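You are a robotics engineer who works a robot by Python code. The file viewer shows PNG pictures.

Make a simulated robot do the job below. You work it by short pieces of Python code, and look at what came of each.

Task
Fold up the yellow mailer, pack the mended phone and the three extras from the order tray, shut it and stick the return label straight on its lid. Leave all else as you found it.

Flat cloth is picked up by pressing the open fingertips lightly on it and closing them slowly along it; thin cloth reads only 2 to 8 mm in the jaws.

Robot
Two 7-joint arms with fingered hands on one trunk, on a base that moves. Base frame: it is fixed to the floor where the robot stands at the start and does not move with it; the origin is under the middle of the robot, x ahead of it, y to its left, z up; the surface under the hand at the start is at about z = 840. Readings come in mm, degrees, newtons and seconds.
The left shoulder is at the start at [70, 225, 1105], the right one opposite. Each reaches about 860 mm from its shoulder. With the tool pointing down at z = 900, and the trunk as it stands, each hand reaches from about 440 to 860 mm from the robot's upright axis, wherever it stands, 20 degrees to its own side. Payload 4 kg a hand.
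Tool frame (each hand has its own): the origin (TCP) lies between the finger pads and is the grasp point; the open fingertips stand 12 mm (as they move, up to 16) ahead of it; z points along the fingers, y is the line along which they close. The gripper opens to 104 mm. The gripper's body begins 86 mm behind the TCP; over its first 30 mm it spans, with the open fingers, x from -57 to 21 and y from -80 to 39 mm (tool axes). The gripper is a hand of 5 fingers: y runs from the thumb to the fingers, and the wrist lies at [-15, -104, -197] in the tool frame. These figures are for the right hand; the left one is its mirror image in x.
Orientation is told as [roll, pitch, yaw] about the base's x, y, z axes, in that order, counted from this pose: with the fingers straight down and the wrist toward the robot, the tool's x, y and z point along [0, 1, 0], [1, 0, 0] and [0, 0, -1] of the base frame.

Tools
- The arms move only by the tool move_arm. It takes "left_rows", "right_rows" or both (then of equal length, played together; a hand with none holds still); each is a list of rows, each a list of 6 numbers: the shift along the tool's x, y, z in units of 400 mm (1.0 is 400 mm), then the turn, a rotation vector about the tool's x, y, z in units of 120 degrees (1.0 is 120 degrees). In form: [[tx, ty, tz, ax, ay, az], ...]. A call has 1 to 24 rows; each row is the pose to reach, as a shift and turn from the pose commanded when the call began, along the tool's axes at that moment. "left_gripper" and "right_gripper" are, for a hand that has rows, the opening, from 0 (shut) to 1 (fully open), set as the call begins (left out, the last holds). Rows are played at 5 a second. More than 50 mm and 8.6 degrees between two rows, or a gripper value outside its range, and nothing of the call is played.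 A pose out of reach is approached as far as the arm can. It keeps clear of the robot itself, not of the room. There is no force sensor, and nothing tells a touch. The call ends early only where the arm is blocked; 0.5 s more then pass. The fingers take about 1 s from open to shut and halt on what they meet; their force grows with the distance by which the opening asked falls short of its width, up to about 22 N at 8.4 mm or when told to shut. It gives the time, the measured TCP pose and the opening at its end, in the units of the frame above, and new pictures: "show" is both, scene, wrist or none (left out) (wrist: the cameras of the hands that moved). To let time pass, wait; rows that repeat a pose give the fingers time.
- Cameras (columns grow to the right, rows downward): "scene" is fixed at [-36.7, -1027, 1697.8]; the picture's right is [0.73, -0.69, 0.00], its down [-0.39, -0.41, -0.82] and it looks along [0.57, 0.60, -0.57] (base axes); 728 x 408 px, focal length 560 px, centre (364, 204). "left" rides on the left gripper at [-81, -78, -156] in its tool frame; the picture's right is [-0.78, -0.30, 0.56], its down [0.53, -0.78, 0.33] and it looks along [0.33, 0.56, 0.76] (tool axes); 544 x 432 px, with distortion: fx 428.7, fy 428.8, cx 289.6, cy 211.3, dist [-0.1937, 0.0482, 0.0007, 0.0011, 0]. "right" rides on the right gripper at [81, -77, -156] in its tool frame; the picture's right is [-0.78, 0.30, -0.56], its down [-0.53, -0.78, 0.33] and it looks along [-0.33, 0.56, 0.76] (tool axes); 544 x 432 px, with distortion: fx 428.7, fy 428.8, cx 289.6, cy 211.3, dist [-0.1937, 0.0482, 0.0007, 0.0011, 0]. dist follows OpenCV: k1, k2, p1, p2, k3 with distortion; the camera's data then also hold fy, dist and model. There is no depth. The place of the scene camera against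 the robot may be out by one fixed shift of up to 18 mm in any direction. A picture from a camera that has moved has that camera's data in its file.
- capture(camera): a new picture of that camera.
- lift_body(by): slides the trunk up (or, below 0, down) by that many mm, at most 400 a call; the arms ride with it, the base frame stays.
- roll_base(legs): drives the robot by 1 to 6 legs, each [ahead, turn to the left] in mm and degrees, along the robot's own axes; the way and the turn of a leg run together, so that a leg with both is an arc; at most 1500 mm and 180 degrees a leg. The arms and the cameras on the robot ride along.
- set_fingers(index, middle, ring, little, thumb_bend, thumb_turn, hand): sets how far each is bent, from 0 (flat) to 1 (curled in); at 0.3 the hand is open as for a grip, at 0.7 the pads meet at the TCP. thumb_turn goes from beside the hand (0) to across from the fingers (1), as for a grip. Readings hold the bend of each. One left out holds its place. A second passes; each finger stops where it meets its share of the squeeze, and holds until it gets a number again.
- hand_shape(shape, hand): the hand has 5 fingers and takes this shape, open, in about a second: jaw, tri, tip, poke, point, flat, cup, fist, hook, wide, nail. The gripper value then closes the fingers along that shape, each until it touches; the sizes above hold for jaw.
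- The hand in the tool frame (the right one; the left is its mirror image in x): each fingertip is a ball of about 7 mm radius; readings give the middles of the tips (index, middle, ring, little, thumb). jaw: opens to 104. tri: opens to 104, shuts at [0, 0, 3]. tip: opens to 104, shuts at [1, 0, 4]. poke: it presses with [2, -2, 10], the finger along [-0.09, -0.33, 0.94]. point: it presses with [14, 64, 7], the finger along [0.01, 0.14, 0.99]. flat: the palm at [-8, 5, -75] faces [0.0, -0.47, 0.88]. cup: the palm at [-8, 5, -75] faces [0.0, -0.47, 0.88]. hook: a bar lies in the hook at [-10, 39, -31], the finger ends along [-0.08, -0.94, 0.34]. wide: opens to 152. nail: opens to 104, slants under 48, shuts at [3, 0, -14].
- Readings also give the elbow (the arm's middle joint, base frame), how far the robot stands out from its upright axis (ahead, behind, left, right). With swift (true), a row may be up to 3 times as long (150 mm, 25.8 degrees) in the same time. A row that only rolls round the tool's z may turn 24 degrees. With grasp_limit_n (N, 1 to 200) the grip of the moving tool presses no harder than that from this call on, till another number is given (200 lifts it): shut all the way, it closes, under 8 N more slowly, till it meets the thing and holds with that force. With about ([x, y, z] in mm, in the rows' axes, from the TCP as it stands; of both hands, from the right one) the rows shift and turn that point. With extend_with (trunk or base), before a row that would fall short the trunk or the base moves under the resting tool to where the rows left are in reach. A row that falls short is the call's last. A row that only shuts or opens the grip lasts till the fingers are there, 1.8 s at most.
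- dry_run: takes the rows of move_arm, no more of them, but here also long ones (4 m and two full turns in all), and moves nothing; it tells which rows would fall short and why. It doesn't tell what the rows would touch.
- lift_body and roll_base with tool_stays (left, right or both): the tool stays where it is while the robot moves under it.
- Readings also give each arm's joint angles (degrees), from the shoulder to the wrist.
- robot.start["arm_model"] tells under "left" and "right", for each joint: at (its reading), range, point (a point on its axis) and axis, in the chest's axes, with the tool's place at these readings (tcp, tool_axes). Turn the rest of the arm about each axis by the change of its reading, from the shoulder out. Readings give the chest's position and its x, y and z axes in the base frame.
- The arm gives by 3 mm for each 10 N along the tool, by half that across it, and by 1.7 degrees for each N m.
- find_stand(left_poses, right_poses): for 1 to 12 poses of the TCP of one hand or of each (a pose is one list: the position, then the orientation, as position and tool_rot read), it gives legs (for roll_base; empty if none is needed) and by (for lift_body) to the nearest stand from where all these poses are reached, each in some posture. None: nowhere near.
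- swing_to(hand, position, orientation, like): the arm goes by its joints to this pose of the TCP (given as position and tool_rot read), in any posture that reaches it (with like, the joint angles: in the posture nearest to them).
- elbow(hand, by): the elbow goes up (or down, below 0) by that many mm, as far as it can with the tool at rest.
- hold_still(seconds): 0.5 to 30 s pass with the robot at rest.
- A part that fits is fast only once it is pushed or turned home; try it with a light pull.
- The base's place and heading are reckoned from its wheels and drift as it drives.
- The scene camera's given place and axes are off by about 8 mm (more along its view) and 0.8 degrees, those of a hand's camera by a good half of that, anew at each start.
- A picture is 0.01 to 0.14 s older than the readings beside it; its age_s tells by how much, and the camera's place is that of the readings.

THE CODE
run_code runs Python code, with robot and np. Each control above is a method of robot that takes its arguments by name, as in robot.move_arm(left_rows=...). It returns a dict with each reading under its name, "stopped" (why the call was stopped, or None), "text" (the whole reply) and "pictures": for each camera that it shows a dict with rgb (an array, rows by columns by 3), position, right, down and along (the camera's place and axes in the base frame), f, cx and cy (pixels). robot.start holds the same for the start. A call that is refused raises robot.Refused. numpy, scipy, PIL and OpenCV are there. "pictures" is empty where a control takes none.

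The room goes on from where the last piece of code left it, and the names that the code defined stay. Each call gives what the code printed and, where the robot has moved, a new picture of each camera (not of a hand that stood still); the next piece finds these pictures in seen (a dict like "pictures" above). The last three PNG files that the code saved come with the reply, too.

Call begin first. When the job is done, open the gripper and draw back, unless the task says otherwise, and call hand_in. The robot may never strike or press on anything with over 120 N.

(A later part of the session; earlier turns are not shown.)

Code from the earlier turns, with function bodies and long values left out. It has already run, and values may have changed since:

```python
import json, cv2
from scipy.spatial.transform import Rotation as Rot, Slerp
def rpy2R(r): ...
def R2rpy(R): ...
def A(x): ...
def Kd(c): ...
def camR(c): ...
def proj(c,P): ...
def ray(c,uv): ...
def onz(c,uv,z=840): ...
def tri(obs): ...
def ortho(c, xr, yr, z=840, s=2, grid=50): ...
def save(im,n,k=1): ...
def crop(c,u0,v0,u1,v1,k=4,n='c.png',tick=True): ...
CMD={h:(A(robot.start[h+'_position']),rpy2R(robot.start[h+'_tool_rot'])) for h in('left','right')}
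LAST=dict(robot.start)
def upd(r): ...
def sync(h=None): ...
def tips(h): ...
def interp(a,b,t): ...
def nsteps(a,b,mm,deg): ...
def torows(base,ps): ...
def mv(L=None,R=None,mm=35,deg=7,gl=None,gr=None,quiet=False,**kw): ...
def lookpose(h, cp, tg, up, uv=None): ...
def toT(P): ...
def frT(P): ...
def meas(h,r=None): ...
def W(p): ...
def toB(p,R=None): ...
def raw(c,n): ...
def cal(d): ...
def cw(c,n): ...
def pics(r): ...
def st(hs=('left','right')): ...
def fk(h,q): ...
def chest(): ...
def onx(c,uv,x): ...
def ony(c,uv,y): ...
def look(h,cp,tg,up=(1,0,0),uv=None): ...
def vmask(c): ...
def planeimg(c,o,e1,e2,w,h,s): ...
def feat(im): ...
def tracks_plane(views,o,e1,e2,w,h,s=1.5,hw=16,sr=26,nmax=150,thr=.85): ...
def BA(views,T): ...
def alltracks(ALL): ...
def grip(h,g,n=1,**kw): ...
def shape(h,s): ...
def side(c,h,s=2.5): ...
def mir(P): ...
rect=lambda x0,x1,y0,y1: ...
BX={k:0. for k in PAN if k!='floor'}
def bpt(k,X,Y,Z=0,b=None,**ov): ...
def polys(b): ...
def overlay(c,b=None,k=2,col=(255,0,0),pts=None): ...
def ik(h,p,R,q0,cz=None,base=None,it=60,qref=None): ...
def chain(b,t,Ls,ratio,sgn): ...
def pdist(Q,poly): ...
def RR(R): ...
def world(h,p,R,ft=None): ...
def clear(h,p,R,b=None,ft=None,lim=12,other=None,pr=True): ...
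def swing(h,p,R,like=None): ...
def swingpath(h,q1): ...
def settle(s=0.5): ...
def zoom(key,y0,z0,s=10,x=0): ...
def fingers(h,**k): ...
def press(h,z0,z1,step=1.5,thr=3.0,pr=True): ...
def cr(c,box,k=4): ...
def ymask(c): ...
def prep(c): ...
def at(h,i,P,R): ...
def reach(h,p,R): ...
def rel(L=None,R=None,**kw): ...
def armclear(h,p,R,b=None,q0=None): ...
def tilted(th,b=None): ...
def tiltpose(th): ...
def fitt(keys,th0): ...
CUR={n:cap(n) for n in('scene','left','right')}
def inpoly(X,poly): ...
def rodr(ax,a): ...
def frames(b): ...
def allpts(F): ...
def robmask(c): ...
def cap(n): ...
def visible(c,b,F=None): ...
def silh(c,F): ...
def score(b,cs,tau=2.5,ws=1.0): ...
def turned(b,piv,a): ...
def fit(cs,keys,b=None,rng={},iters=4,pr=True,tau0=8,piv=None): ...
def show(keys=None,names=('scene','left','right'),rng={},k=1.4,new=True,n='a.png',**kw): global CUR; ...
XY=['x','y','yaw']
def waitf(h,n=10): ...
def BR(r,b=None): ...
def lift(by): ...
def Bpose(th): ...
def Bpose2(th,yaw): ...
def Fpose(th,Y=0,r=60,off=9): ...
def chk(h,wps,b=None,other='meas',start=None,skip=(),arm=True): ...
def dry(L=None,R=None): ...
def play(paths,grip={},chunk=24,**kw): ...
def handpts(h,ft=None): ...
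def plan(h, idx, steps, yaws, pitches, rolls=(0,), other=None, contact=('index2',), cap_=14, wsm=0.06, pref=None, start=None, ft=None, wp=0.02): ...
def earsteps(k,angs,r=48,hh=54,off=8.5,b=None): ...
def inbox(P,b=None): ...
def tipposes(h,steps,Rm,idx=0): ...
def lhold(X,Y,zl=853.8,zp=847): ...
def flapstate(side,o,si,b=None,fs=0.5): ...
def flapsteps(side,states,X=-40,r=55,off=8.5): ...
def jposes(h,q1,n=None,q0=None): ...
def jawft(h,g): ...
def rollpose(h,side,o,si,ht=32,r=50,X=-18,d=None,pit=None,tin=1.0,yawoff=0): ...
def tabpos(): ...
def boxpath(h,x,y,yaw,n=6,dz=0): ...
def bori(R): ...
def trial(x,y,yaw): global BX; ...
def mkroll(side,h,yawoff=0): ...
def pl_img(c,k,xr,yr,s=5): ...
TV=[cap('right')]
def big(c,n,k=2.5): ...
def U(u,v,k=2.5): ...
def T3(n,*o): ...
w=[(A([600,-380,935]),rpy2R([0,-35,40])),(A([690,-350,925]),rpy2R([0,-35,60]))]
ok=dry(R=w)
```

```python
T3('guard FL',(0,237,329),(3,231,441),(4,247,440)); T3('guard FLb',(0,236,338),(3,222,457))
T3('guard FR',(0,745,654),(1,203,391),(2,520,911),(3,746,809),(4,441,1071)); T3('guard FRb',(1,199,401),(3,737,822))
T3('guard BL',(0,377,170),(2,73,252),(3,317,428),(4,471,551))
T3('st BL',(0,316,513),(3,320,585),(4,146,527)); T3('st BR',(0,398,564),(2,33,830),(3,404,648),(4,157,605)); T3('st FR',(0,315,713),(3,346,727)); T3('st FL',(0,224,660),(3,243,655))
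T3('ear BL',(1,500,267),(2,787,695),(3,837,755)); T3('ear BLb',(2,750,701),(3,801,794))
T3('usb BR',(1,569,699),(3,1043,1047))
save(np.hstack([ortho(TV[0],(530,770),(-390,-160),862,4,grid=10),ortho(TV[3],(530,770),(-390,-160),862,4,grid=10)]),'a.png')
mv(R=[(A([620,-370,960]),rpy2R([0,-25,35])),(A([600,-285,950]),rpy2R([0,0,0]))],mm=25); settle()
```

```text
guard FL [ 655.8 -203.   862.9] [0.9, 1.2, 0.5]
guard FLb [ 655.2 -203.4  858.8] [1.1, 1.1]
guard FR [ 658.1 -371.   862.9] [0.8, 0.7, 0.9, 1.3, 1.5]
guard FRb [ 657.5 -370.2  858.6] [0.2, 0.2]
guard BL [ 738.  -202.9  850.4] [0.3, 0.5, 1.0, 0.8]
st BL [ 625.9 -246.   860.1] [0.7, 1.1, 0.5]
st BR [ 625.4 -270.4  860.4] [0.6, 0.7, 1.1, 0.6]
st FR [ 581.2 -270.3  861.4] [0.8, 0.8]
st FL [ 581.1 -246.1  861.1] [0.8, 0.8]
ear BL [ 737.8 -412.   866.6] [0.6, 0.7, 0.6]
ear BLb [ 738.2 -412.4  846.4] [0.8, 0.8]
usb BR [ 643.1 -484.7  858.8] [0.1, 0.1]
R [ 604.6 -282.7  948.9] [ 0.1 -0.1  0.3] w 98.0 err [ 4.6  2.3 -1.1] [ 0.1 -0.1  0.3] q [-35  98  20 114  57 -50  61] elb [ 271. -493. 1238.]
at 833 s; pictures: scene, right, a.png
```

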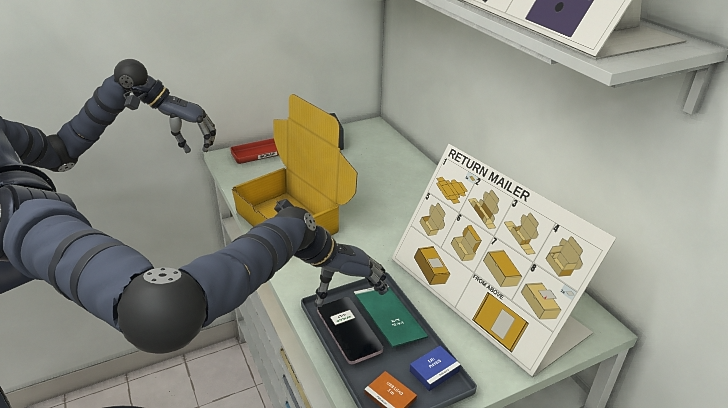

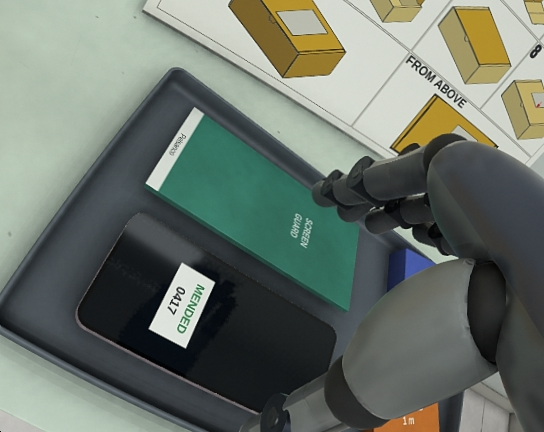

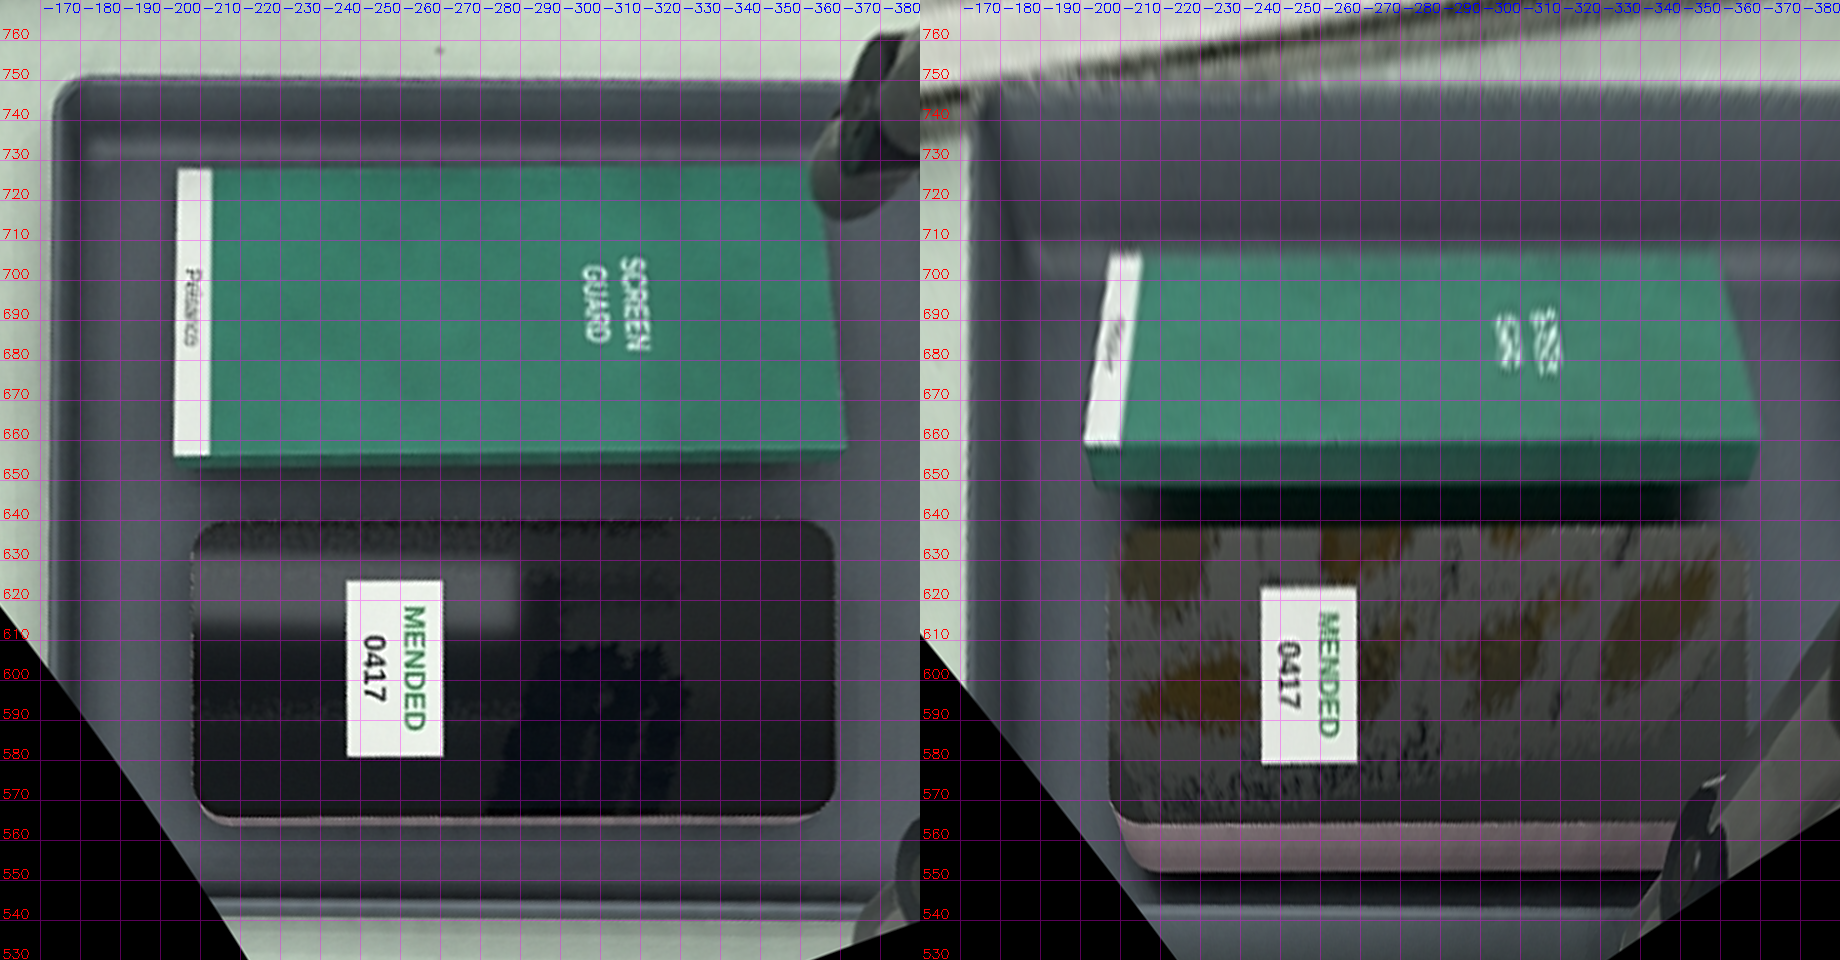

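```python
def resync(h,n=4):
    es=[];rs=[]; p,R=CMD[h]; K=h[0].upper()
    for i in range(n):
        mv(**{K:(p+A([0,0,1.5*((i+1)%2)]),R)},quiet=True); settle(); m=meas(h); es.append(m[0]-CMD[h][0]); rs.append(Rot.from_matrix(m[1]@R.T).as_rotvec())
    e=np.mean(es,0); rv=np.mean(rs,0); print('resync',h,e.round(1),np.std(es,0).round(1),np.degrees(rv).round(2))
    CMD[h]=(CMD[h][0]+e,Rot.from_rotvec(rv).as_matrix()@R); mv(**{K:(p,R)},quiet=True); settle()
upd(robot.elbow(hand='right',by=-150))
R0=rpy2R([0,0,0])
mv(R=(A([602.2,-287,885]),R0),mm=15,gr=0.76); waitf('right')
resync('right'); st(['right'])
print(tips('right'))
c=cap('right'); 
def mark(c,pts,k=2.5,n='a.png',box=None):
    im=cv2.resize(c['rgb'],None,fx=k,fy=k,interpolation=cv2.INTER_CUBIC)
    for u in proj(c,A(pts)): cv2.circle(im,tuple(np.int32((u+.5)*k)),2,(255,0,0),-1)
    save(im,n)
def line(a,b,n=30): return [A(a)+(A(b)-A(a))*t for t in np.linspace(0,1,n)]
mark(c,line([566.3,-208,861],[566.3,-369,861])+line([640.5,-208,861],[640.5,-369,861])+line([656,-203,863],[658,-371,863])+list(tips('right')))
```

```text
R [ 605.2 -285.9  883.8] [ 0.1 -0.1  0.2] w 77.8 err [ 3.   1.1 -1.2] [ 0.1 -0.1  0.2] q [-51 103  22 110  46 -40  74] elb [ 296. -477. 1239.]
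right jaw [[5.8, 45.9, 4.2], [-11.6, 47.5, 4.6], [-27.0, 46.6, -0.2], [-43.7, 47.6, -14.7], [0.4, -47.7, 3.4]]
resync right [ 2.6  0.5 -1. ] [0.5 0.8 0.3] [ 0.1 -0.1  0.3]
R [ 602.9 -286.9  884.8] [ 0.  -0.1 -0.2] w 77.8 err [ 0.7  0.1 -0.2] [-0.  -0.1 -0.2] q [-50 103  22 110  46 -40  74] elb [ 297. -479. 1238.]
[[ 648.8 -281.2  880.7]
 [ 650.4 -298.6  880.3]
 [ 649.4 -314.   885.1]
 [ 650.3 -330.7  899.6]
 [ 555.2 -286.3  881.3]]
at 843 s; pictures: scene, right, a.png
```

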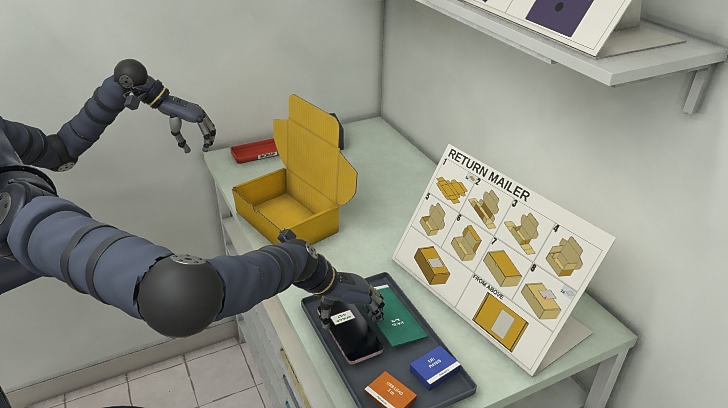

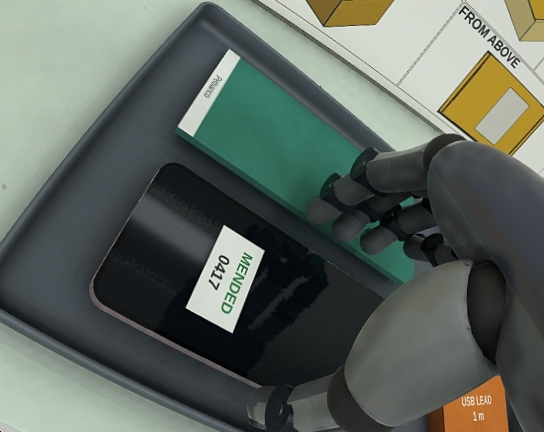

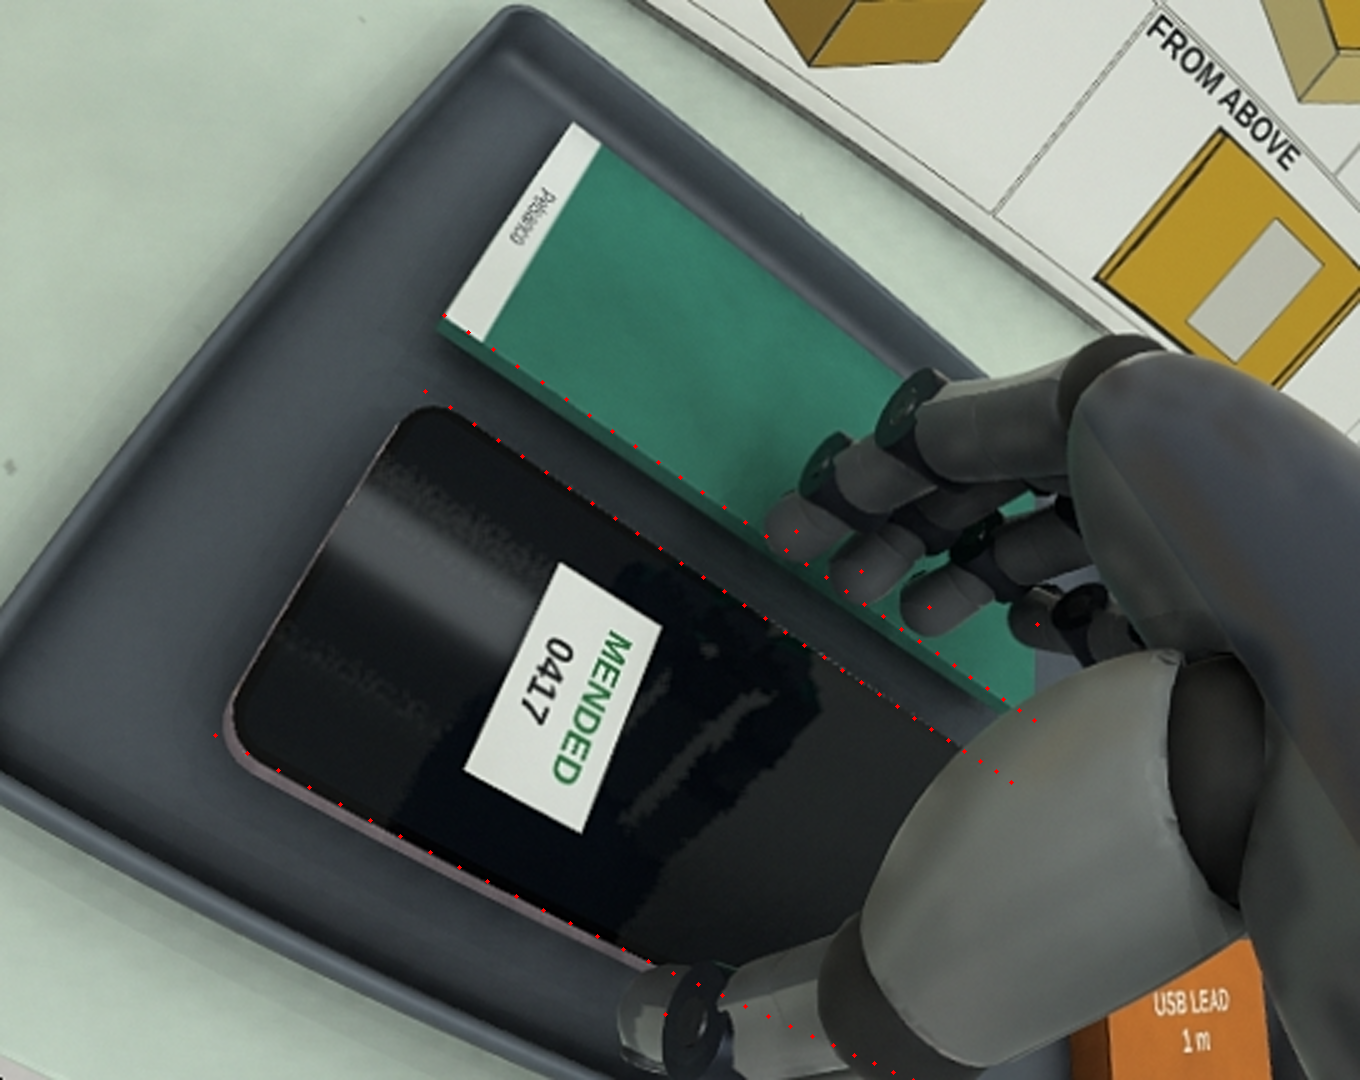

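```python
for z in (872,866,862,859.8):
    mv(R=(A([601.8,-287,z]),R0),mm=4); settle()
print(tips('right'))
c=cap('right'); big(c,'a.png')
grip('right',0.55); waitf('right'); st(['right']); print(tips('right'))
```

```text
R [ 602.9 -286.4  871.8] [ 0.1  0.  -0.3] w 77.8 err [ 1.1  0.6 -0.2] [ 0.1 -0.  -0.3] q [-52 105  19 110  42 -38  80] elb [ 304. -473. 1246.]
R [ 602.2 -286.3  865.8] [ 0.1  0.  -0.2] w 77.8 err [ 0.4  0.7 -0.2] [ 0.1 -0.  -0.2] q [-53 106  20 109  41 -37  81] elb [ 308. -469. 1243.]
R [ 602.5 -287.4  864.4] [ 0.1 -0.1 -0.2] w 77.8 err [ 0.7 -0.4  2.4] [ 0.1 -0.1 -0.2] q [-54 106  20 109  40 -37  82] elb [ 311. -471. 1245.]
R [ 602.3 -285.9  861.8] [ 0.1 -0.1 -0.2] w 78.8 err [0.5 1.1 2. ] [ 0.1 -0.1 -0.2] q [-53 107  18 109  40 -36  84] elb [ 313. -466. 1245.]
[[ 648.2 -280.6  857.5]
 [ 649.8 -298.   857.1]
 [ 648.8 -313.4  861.8]
 [ 649.7 -330.1  876.3]
 [ 554.6 -285.6  858.1]]
right jaw [[5.8, 42.2, 3.4], [-11.3, 43.3, 3.7], [-28.3, 42.2, -0.6], [-42.8, 40.5, -11.4], [1.4, -42.3, 3.8]]
R [ 602.3 -286.2  861.6] [ 0.  -0.1 -0.2] w 71.1 err [0.5 0.8 1.8] [-0.  -0.1 -0.2] q [-53 107  18 109  40 -36  84] elb [ 316. -463. 1246.]
[[ 644.5 -280.6  858.3]
 [ 645.6 -297.7  858. ]
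 [ 644.4 -314.7  862.3]
 [ 642.6 -329.2  873.1]
 [ 560.  -284.7  857.7]]
at 850 s; pictures: scene, right, a.png
```

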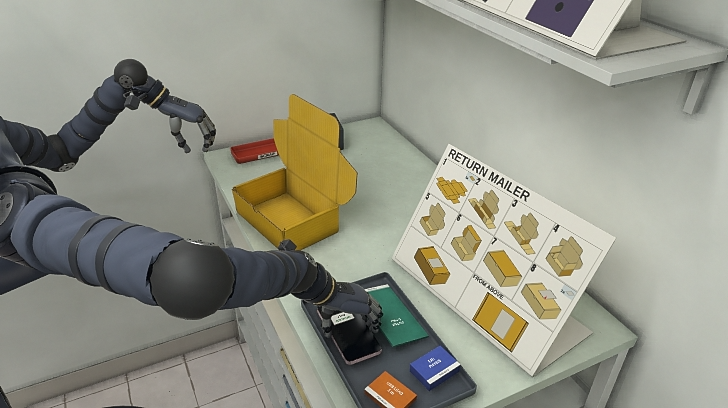

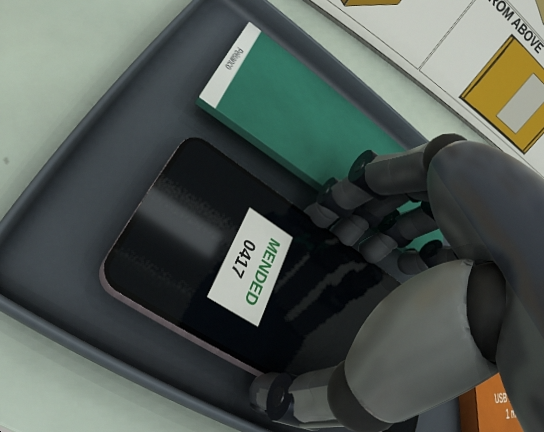

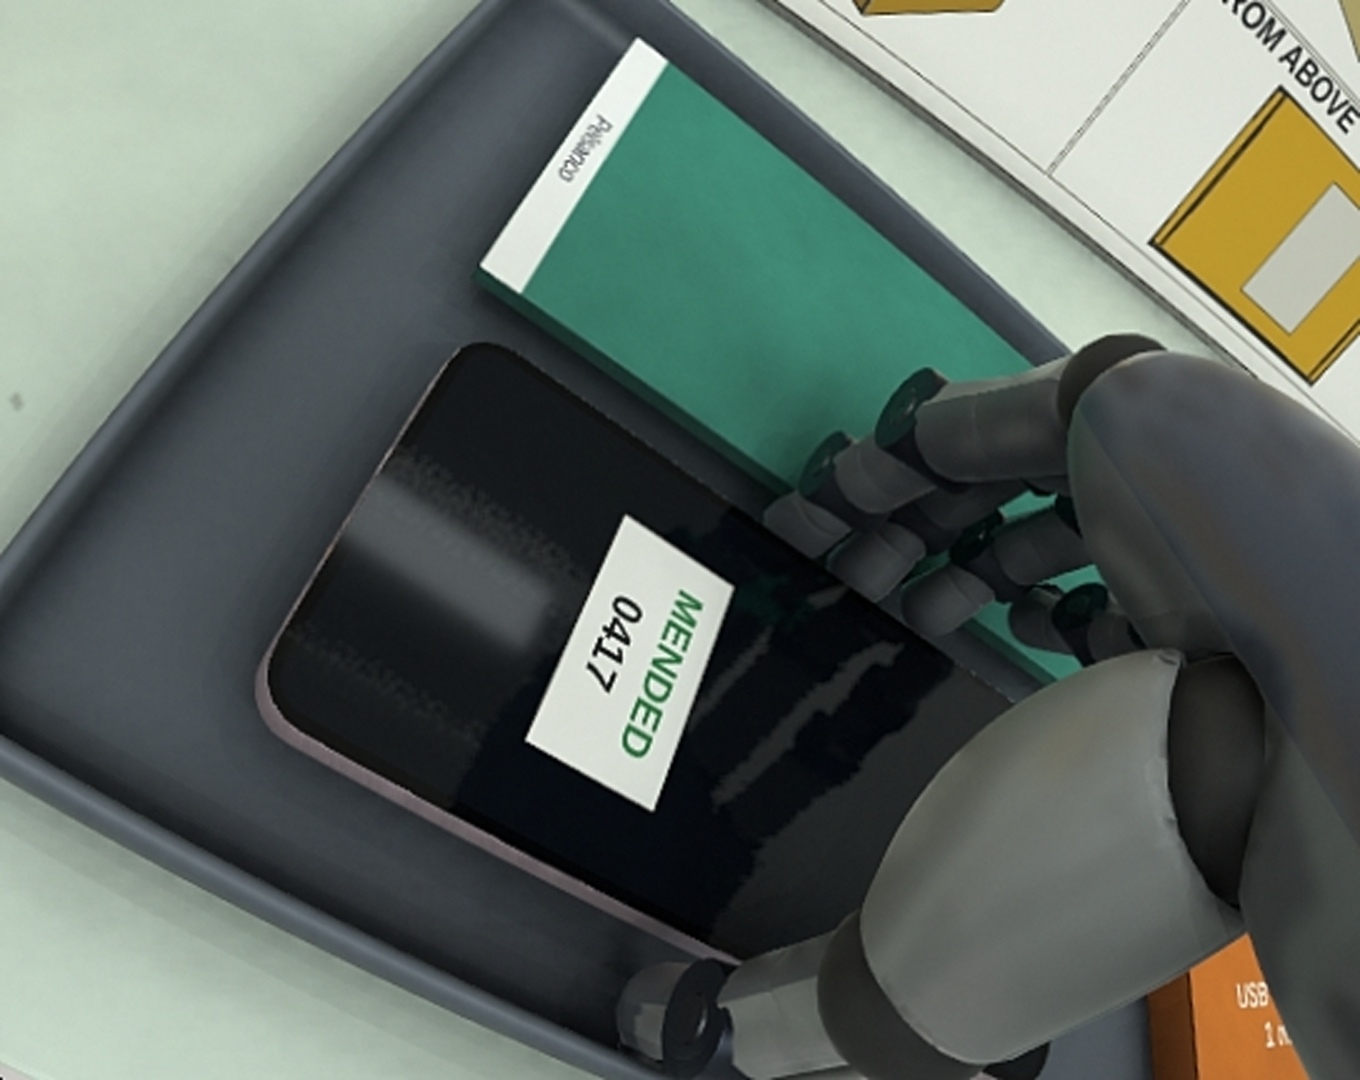

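```python
c0=cap('right')
mv(R=(A([602,-287,868]),R0),mm=3); mv(R=(A([602,-287,892]),R0),mm=6); settle(); settle()
c1=cap('right'); print(tips('right'))
save(np.hstack([cv2.resize(c['rgb'],None,fx=1.7,fy=1.7,interpolation=cv2.INTER_CUBIC) for c in (c0,c1)]),'a.png')
```

```text
R [ 602.4 -287.   867.6] [ 0.  -0.1 -0.2] w 67.1 err [ 0.4 -0.  -0.4] [-0.  -0.1 -0.2] q [-50 107  17 109  41 -36  82] elb [ 310. -468. 1249.]
R [ 601.  -286.7  892.5] [ 0.  -0.1 -0.2] w 67.0 err [-1.   0.3  0.5] [-0.  -0.1 -0.2] q [-43 105  14 111  47 -39  76] elb [ 296. -477. 1252.]
[[ 643.5 -281.3  888. ]
 [ 644.6 -298.2  888.9]
 [ 642.9 -313.9  893. ]
 [ 641.6 -329.7  904. ]
 [ 559.4 -288.2  889.9]]
at 854 s; pictures: scene, right, a.png
```

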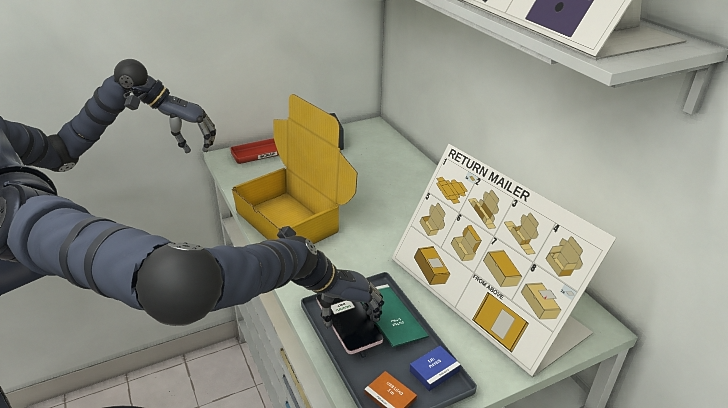

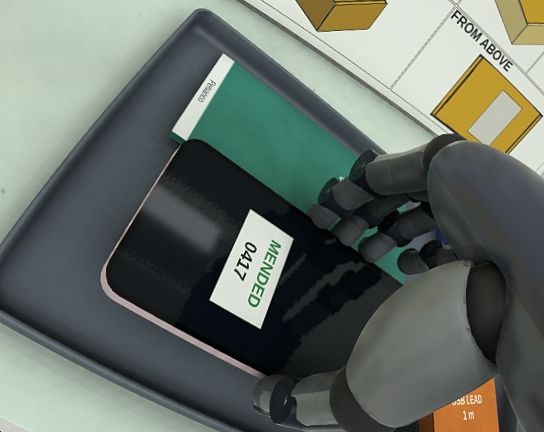

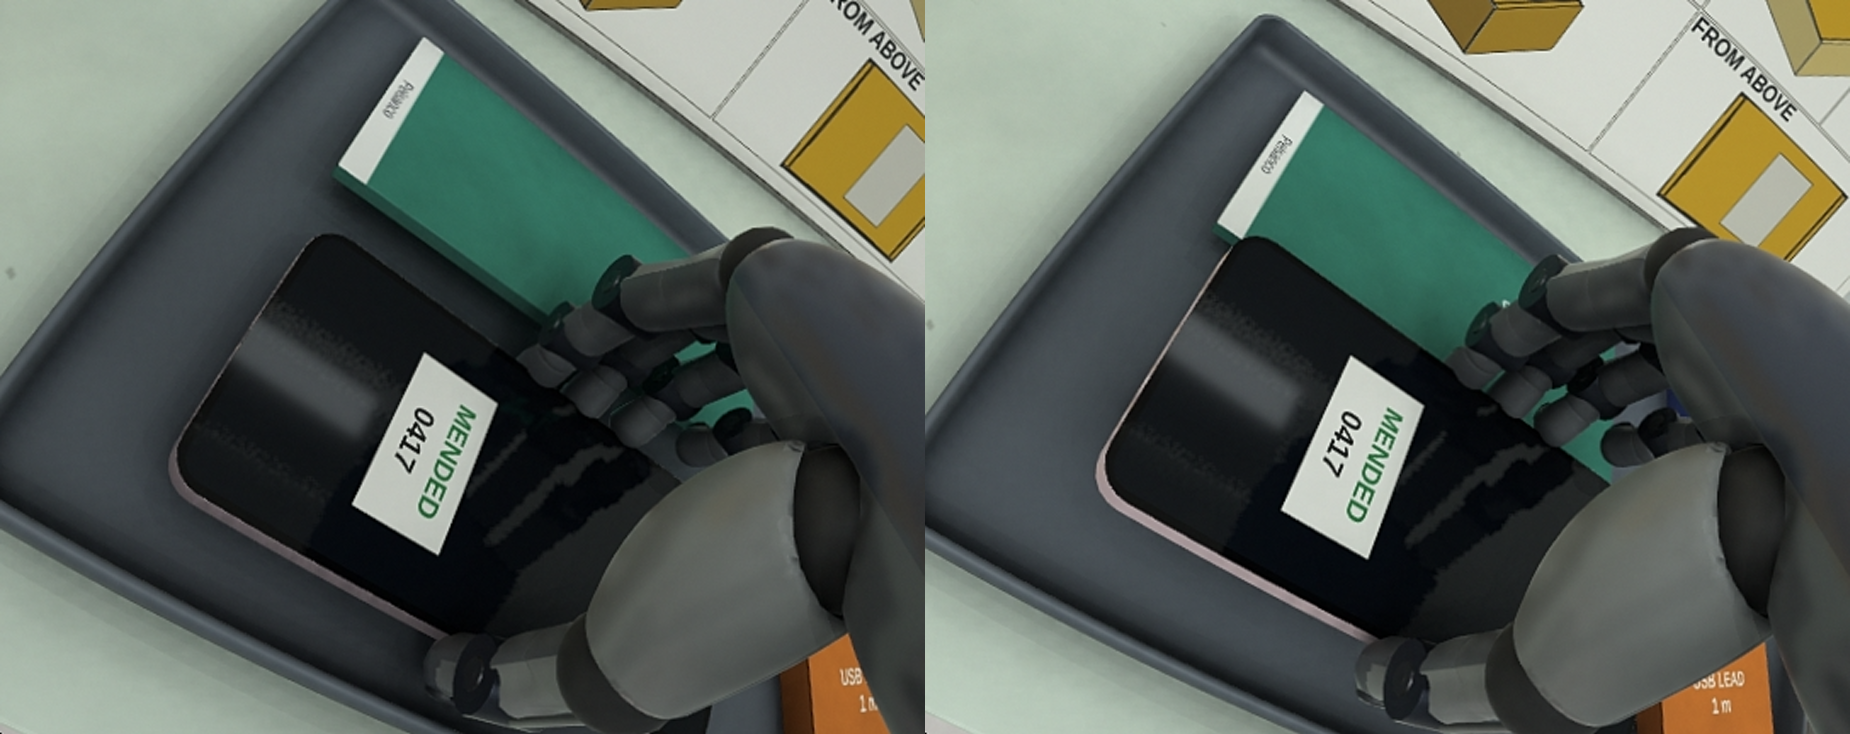

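```python
robot.hold_still(seconds=2); c2=cap('right')
def shift(a,b,box):
    g=lambda c: cv2.cvtColor(c['rgb'],cv2.COLOR_RGB2GRAY)[box[1]:box[3],box[0]:box[2]].astype(np.float32)
    return np.round(cv2.phaseCorrelate(g(a),g(b),cv2.createHanningWindow((box[2]-box[0],box[3]-box[1]),cv2.CV_32F))[0],2)
print(shift(c0,c1,(195,200,300,340)),shift(c1,c2,(195,200,300,340)))
Xb=BR([0,0,0])@A([0,1,0]); Yb=BR([0,0,0])@A([1,0,0]); Rb=BR([0,0,0])
w=[(A([605,-260,915]),R0),(A([620,-150,952]),rpy2R([0,0,6])),(bpt('floor',0,-160,111),Rb),(bpt('floor',2,0,111),Rb)]
chk('right',w+[(bpt('floor',2,0,13),Rb)]); print(dry(R=w+[(bpt('floor',2,0,13),Rb)]))
print(robot.start['arm_model']['right'] if False else [j['range'] for j in robot.start['arm_model']['right']['joints']] if 'joints' in robot.start['arm_model']['right'] else robot.start['arm_model']['right'].keys())
```

```text
[1.7 2.2] [0. 0.]
chk r floor/index2:0@[626 128 856] | table/index2:3@[626 128 856] | B/middle0:12@[626 128 856] | lid/middle0:14@[626 128 884] ikerr 148 elbv -277 q [-66 147  42 107  50 -38 101]
dry: right hand would fall short: row 4, 5 (row 4: joint 1, 2 at its end (1 is at the shoulder); short by 127.0 mm and 0.0 degrees; another posture of the arm reaches the last pose; with extend_with the robot looks for a place from which the rows are in reach)
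False
dict_keys(['at', 'range', 'point', 'axis', 'slides', 'tcp', 'tool_axes'])
at 856 s; pictures: scene
```

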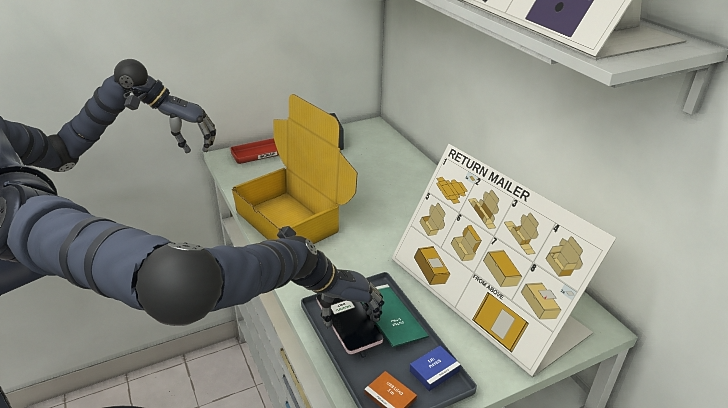

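```python
print(robot.start['arm_model']['right']['range'])
mv(R=(A([600,-285,905]),R0),mm=6); settle()
r=robot.elbow(hand='right',by=-200); upd(r); print(r['text'][:600]); st(['right'])
```

```text
[[-66.0, 170.0], [-23.0, 147.0], [-147.0, 147.0], [2.0, 144.0], [-164.0, 164.0], [-115.0, 115.0], [-172.0, 172.0]]
R [ 599.6 -286.   904.8] [ 0.  -0.1 -0.2] w 67.1 err [-0.4 -1.  -0.2] [-0.  -0.1 -0.2] q [-39 104  12 112  49 -41  73] elb [ 292. -481. 1253.]
clock: 858.0
left_position: [521.6, 141.2, 1016.2]
left_tool_rot: [0.1, -5.2, -38.1]
left_gripper_width: 26.4
left_shape: jaw
left_bend: [0.59, 0.59, 0.59, 0.59, 0.6, 1.0]
left_fingertips: [[-5.0, 21.4, 4.2], [11.5, 20.4, 3.8], [26.7, 22.0, 0.0], [42.5, 24.2, -13.3], [-0.5, -22.1, 2.7]]
left_joint angles: [40.6, 31.0, -22.7, 118.0, 52.2, -93.0, 7.4]
left_elbow: [267.7, 391.2, 990.6]
right_position: [490.0, -449.1, 905.0]
right_tool_rot: [0.0, -0.1, -17.2]
right_gripper_width: 67.1
right_shape: jaw
right_bend: [0.43, 0.43, 0.43, 0.47, 0.46, 1.0]
right_fingertips: [[5.6, 42.2, 4.6], [-11.3, 43.3
R [ 599.9 -286.2  905. ] [ 0.  -0.1 -0.2] w 67.1 err [-0.1 -1.2  0. ] [-0.  -0.1 -0.2] q [-52  98  31 112  50 -47  66] elb [ 278. -492. 1216.]
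at 858 s; pictures: scene, right
```

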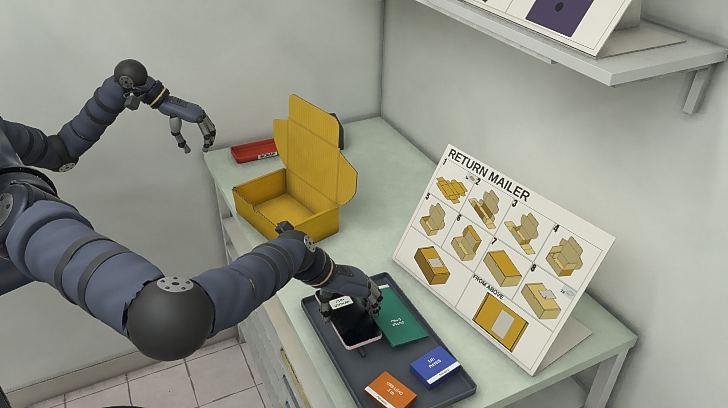

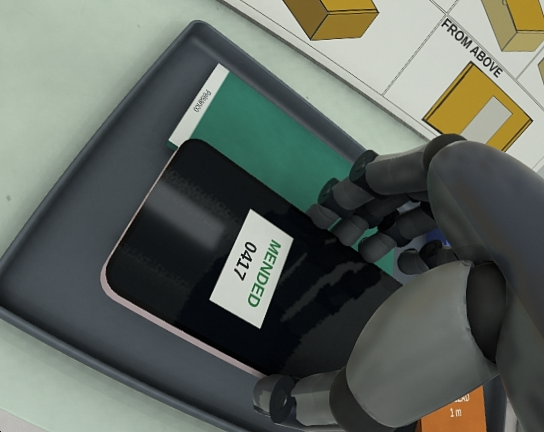

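```python
w=[(A([590,-330,912]),R0),(A([580,-385,912]),R0)]
print(dry(R=w)); mv(R=w,mm=12); settle()
r=robot.elbow(hand='right',by=-220); upd(r); st(['right'])
print(shift(c1,cap('right'),(195,200,300,340)))
```

```text
dry: every row is in reach
True
R [ 579.3 -385.4  912.3] [ 0.1  0.  -0.2] w 67.1 err [-0.7 -0.4  0.3] [ 0.1 -0.  -0.2] q [-46  75  38 108  58 -52  33] elb [ 186. -515. 1142.]
R [ 579.2 -385.2  912.2] [ 0.   0.  -0.2] w 67.0 err [-0.8 -0.2  0.2] [ 0.   0.  -0.2] q [  8  28  39 108  29 -94 -10] elb [ 235. -336.  921.]
[ 0.9 -0.4]
at 863 s; pictures: scene, right
```

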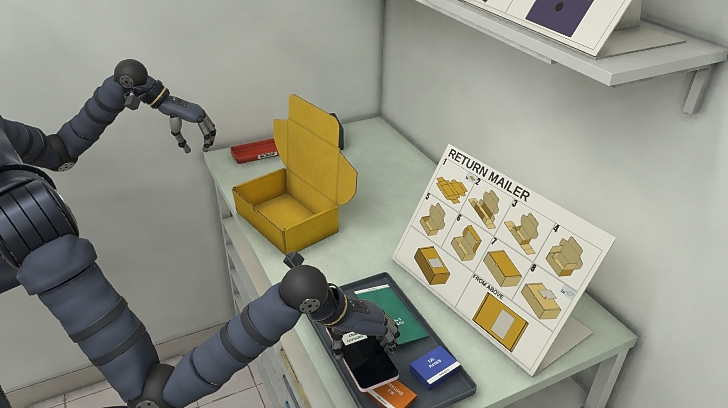

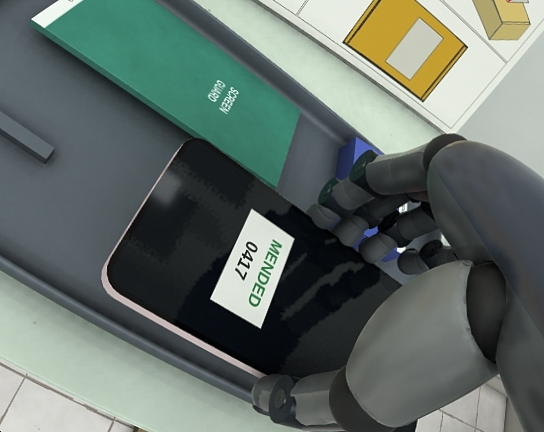

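```python
def carry(w,mm=18,**kw):
    for x in w:
        if LAST['right_joint angles'][1]>62: upd(robot.elbow(hand='right',by=-120))
        mv(R=x,mm=mm,**kw)
    settle()
w=[(A([600,-300,912]),R0),(A([615,-220,935]),rpy2R([0,0,3])),(A([630,-130,952]),rpy2R([0,0,8])),(bpt('floor',0,-140,111),Rb),(bpt('floor',2,0,111),Rb)]
ok=dry(R=w+[(bpt('floor',2,0,13),Rb)])
if ok:
    carry(w)
    show(XY+['F','B'])
    print(shift(c1,CUR['right'],(195,200,300,340)))
```

```text
dry: every row is in reach
R [ 600.4 -300.8  912.2] [ 0.   0.1 -0.3] w 67.0 err [ 0.4 -0.8  0.2] [ 0.   0.1 -0.3] q [ 13  23  26 112  20 -96  -1] elb [ 257. -299.  914.]
R [ 614.7 -219.   935.5] [-0.1  0.1  2.9] w 67.0 err [-0.3  1.   0.5] [-0.1  0.1 -0.1] q [  21   19   15  113   14 -100    4] elb [ 287. -266.  920.]
R [ 631.  -129.3  953. ] [-0.2  0.3  7.9] w 67.0 err [1.  0.7 1. ] [-0.2  0.3 -0.1] q [  28   14    4  110    9 -102    7] elb [ 321. -223.  933.]
R [658.   -8.1 953.5] [-0.2  0.  13.4] w 67.0 err [ 2.2  0.8 -0.5] [-0.2 -0.   0.1] q [ 39  13 -16  97  11 -96  20] elb [ 361. -196.  963.]
R [627.3 129.7 953.9] [-0.2  0.  13.3] w 67.4 err [ 1.8  1.8 -0.1] [-0.2 -0.  -0. ] q [ 53  11 -44  87  17 -93  45] elb [ 406. -163. 1021.]
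fit {'x': 621.9, 'y': 126.9, 'yaw': 13.5, 'F': 85.8, 'B': 85.0}
[ 0.7 -2.5]
at 872 s; pictures: scene, right, a.png
```

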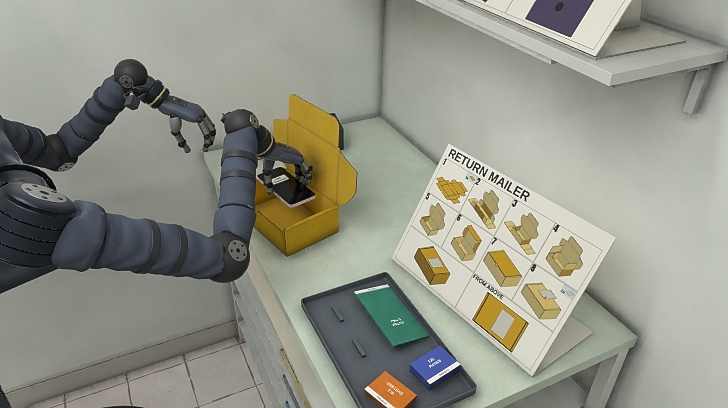

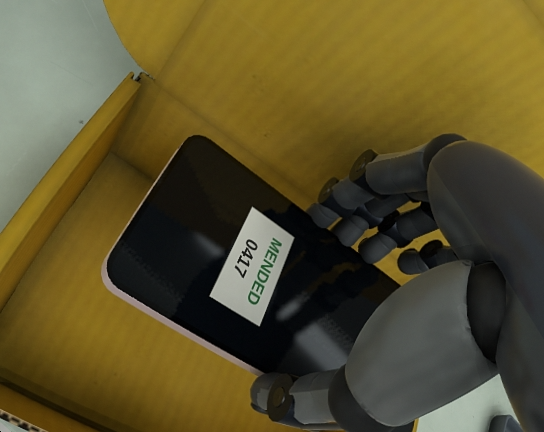

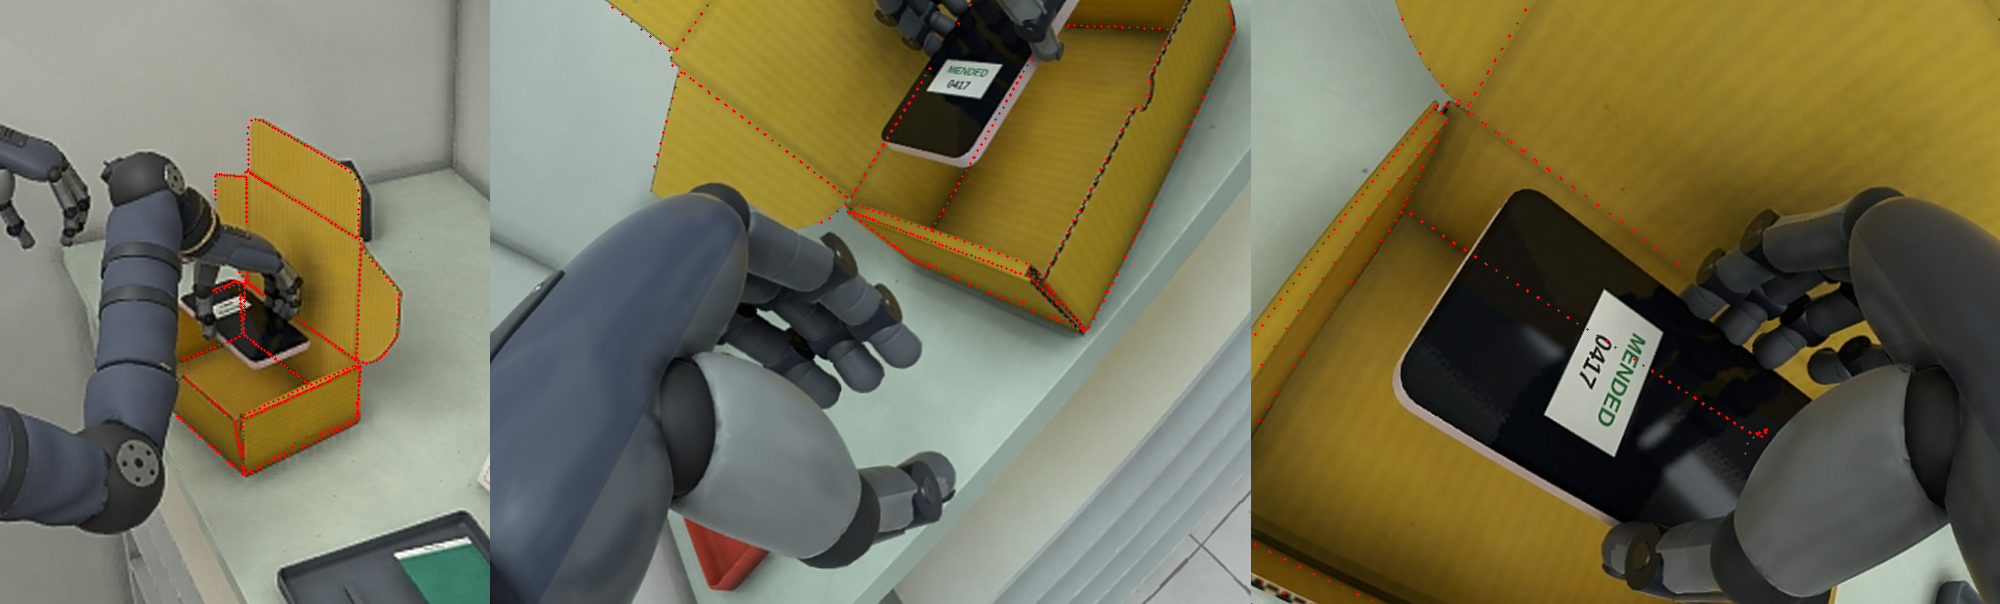

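```python
BX.update(x=622.8,y=127.1,yaw=13.4); Rb=BR([0,0,0])
mv(R=(bpt('floor',1,1,35),Rb),mm=10); mv(R=(bpt('floor',1,1,18),Rb),mm=5); settle()
press('right',859,851,1.5,1.8)
print([inbox(t).round(1) for t in tips('right')])
show(n='b.png')
```

```text
R [626.1 127.6 878.3] [-0.1 -0.1 13.4] w 67.6 err [ 2.6 -0.7  0.3] [-0.1 -0.1 -0. ] q [ 47  12 -47  84  14 -84  48] elb [ 386. -175.  991.]
R [624.9 129.2 863. ] [-0.1  0.  13.4] w 67.6 err [1.4 0.9 2. ] [-0.1 -0.   0. ] q [ 46  12 -48  83  13 -82  48] elb [ 382. -174.  985.]
859.0:1.7 857.5:0.9 856.0:0.7 854.5:2.2 
R [624.8 128.2 856.7] [-0.1  0.  13.4] w 67.6 err [ 1.3 -0.1  2.2] [-0.1 -0.   0. ] q [ 45  12 -48  82  12 -81  48] elb [ 378. -176.  982.]
[array([44.4,  7.2,  8.7]), array([ 45.6, -10.4,  10.2]), array([ 43.9, -26.4,  14.1]), array([ 42.7, -42.2,  25.2]), array([-40.2,  -1.8,  10.6])]
at 880 s; pictures: scene, right, b.png
```

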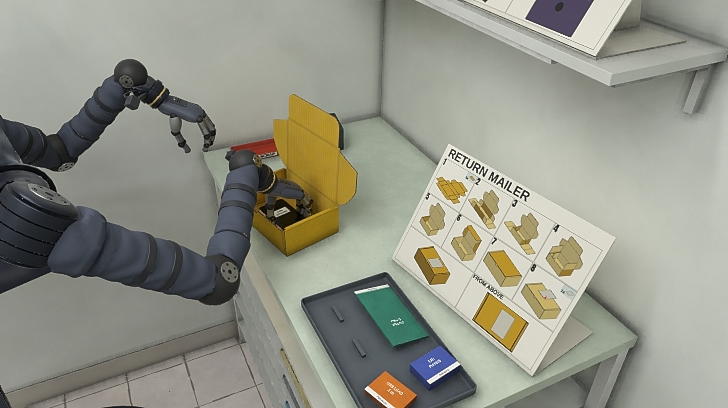

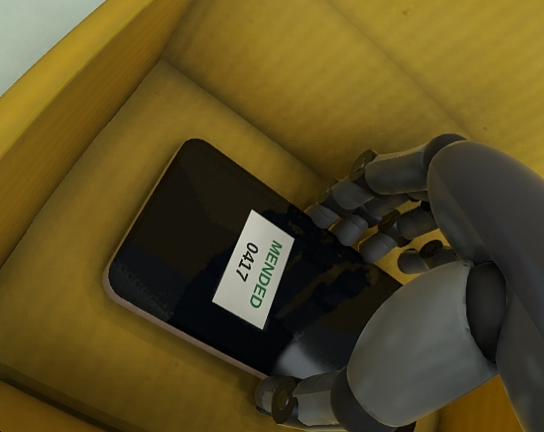

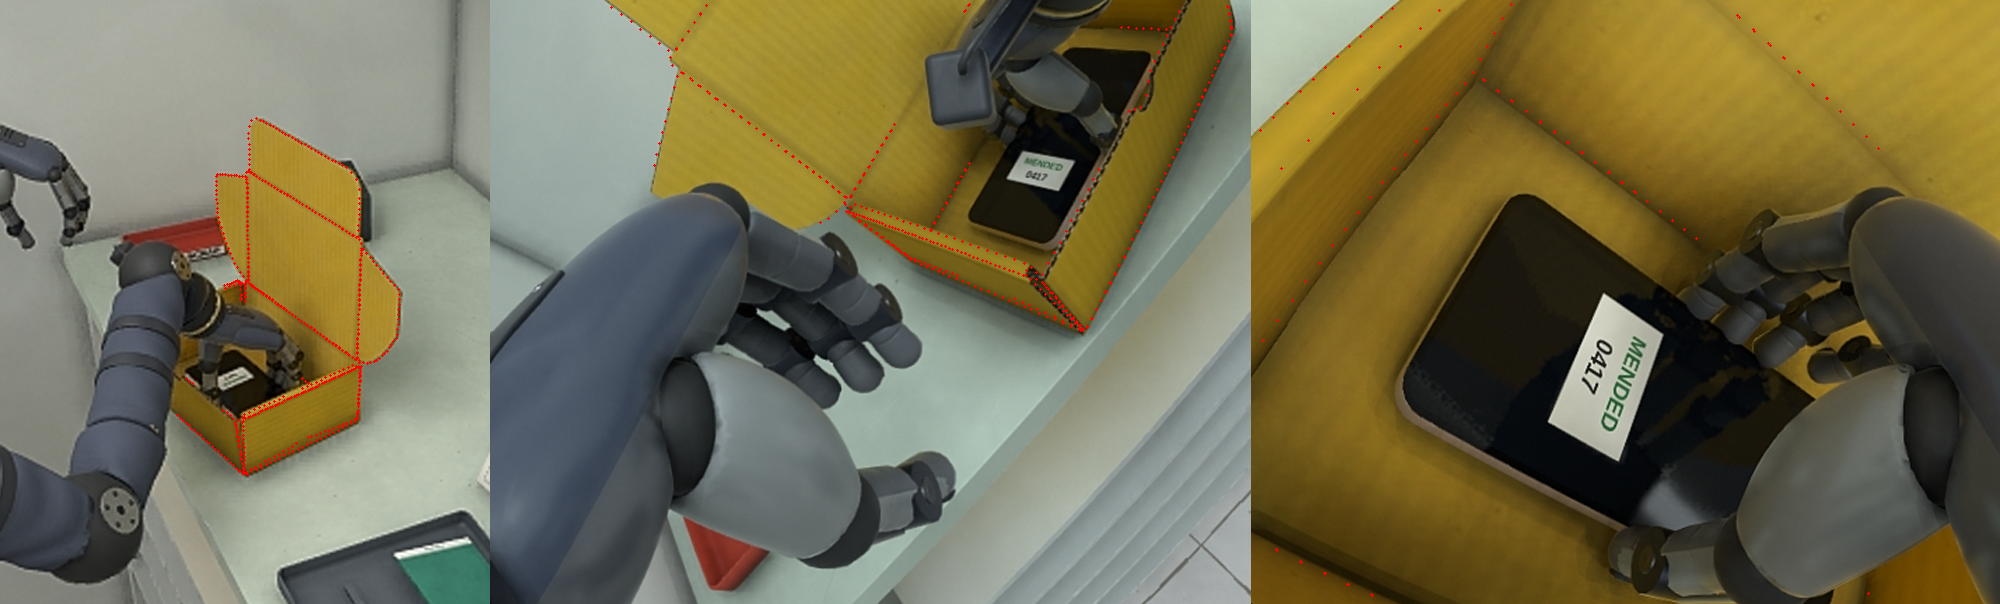

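```python
p=CMD['right'][0].copy(); p[2]=856; mv(R=(p,None),quiet=True)
grip('right',0.80); waitf('right')
mv(R=(p+A([0,0,20]),None),mm=5,quiet=True); mv(R=(p+A([0,0,100]),None),mm=15); settle()
show(XY+['F','B'],n='b.png')
w=[(bpt('floor',-10,-140,115),Rb),(A([610,-150,955]),rpy2R([0,-15,5])),(A([615,-290,925]),rpy2R([0,-50,5]))]
chk('right',w); print(dry(R=w)); carry(w,mm=30); settle()
TV.append(cap('right')); big(TV[-1],'a.png')
```

```text
right jaw [[7.1, 48.0, 3.7], [-11.0, 49.4, 3.7], [-27.2, 48.8, 0.7], [-42.8, 49.1, -15.0], [0.0, -48.8, 3.6]]
R [625.4 127.9 956.7] [-0.1 -0.1 13.3] w 82.9 err [ 1.9 -0.4  0.7] [-0.1 -0.1 -0.1] q [ 54  11 -45  88  18 -94  46] elb [ 405. -163. 1019.]
fit {'x': 624.3, 'y': 127.8, 'yaw': 13.1, 'F': 83.8, 'B': 85.6}
chk r tray/thumb2:10@[ 615 -290  925] ikerr 0 elbv -175 q [-26  39  16 116 -27 -18  70]
dry: every row is in reach
True
R [648.7  -9.  958.2] [ 0.  -0.3 13.3] w 82.9 err [2.3 1.8 0.2] [ 0.1 -0.3 -0.1] q [ 46  29 -34 100  27 -92  37] elb [ 390. -268. 1013.]
R [ 611.  -149.5  956.5] [  0.3 -15.    5. ] w 82.9 err [1.  0.5 1.5] [0.3 0.  0.1] q [ 19  52 -19 123  21 -77  49] elb [ 288. -416. 1011.]
R [ 613.  -291.7  925.8] [  0.  -49.9   5.2] w 82.8 err [-2.  -1.7  0.8] [-0.   0.1  0.2] q [-26  39  16 116 -26 -18  68] elb [ 105. -428.  968.]
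at 892 s; pictures: scene, right, b.png, a.png
```

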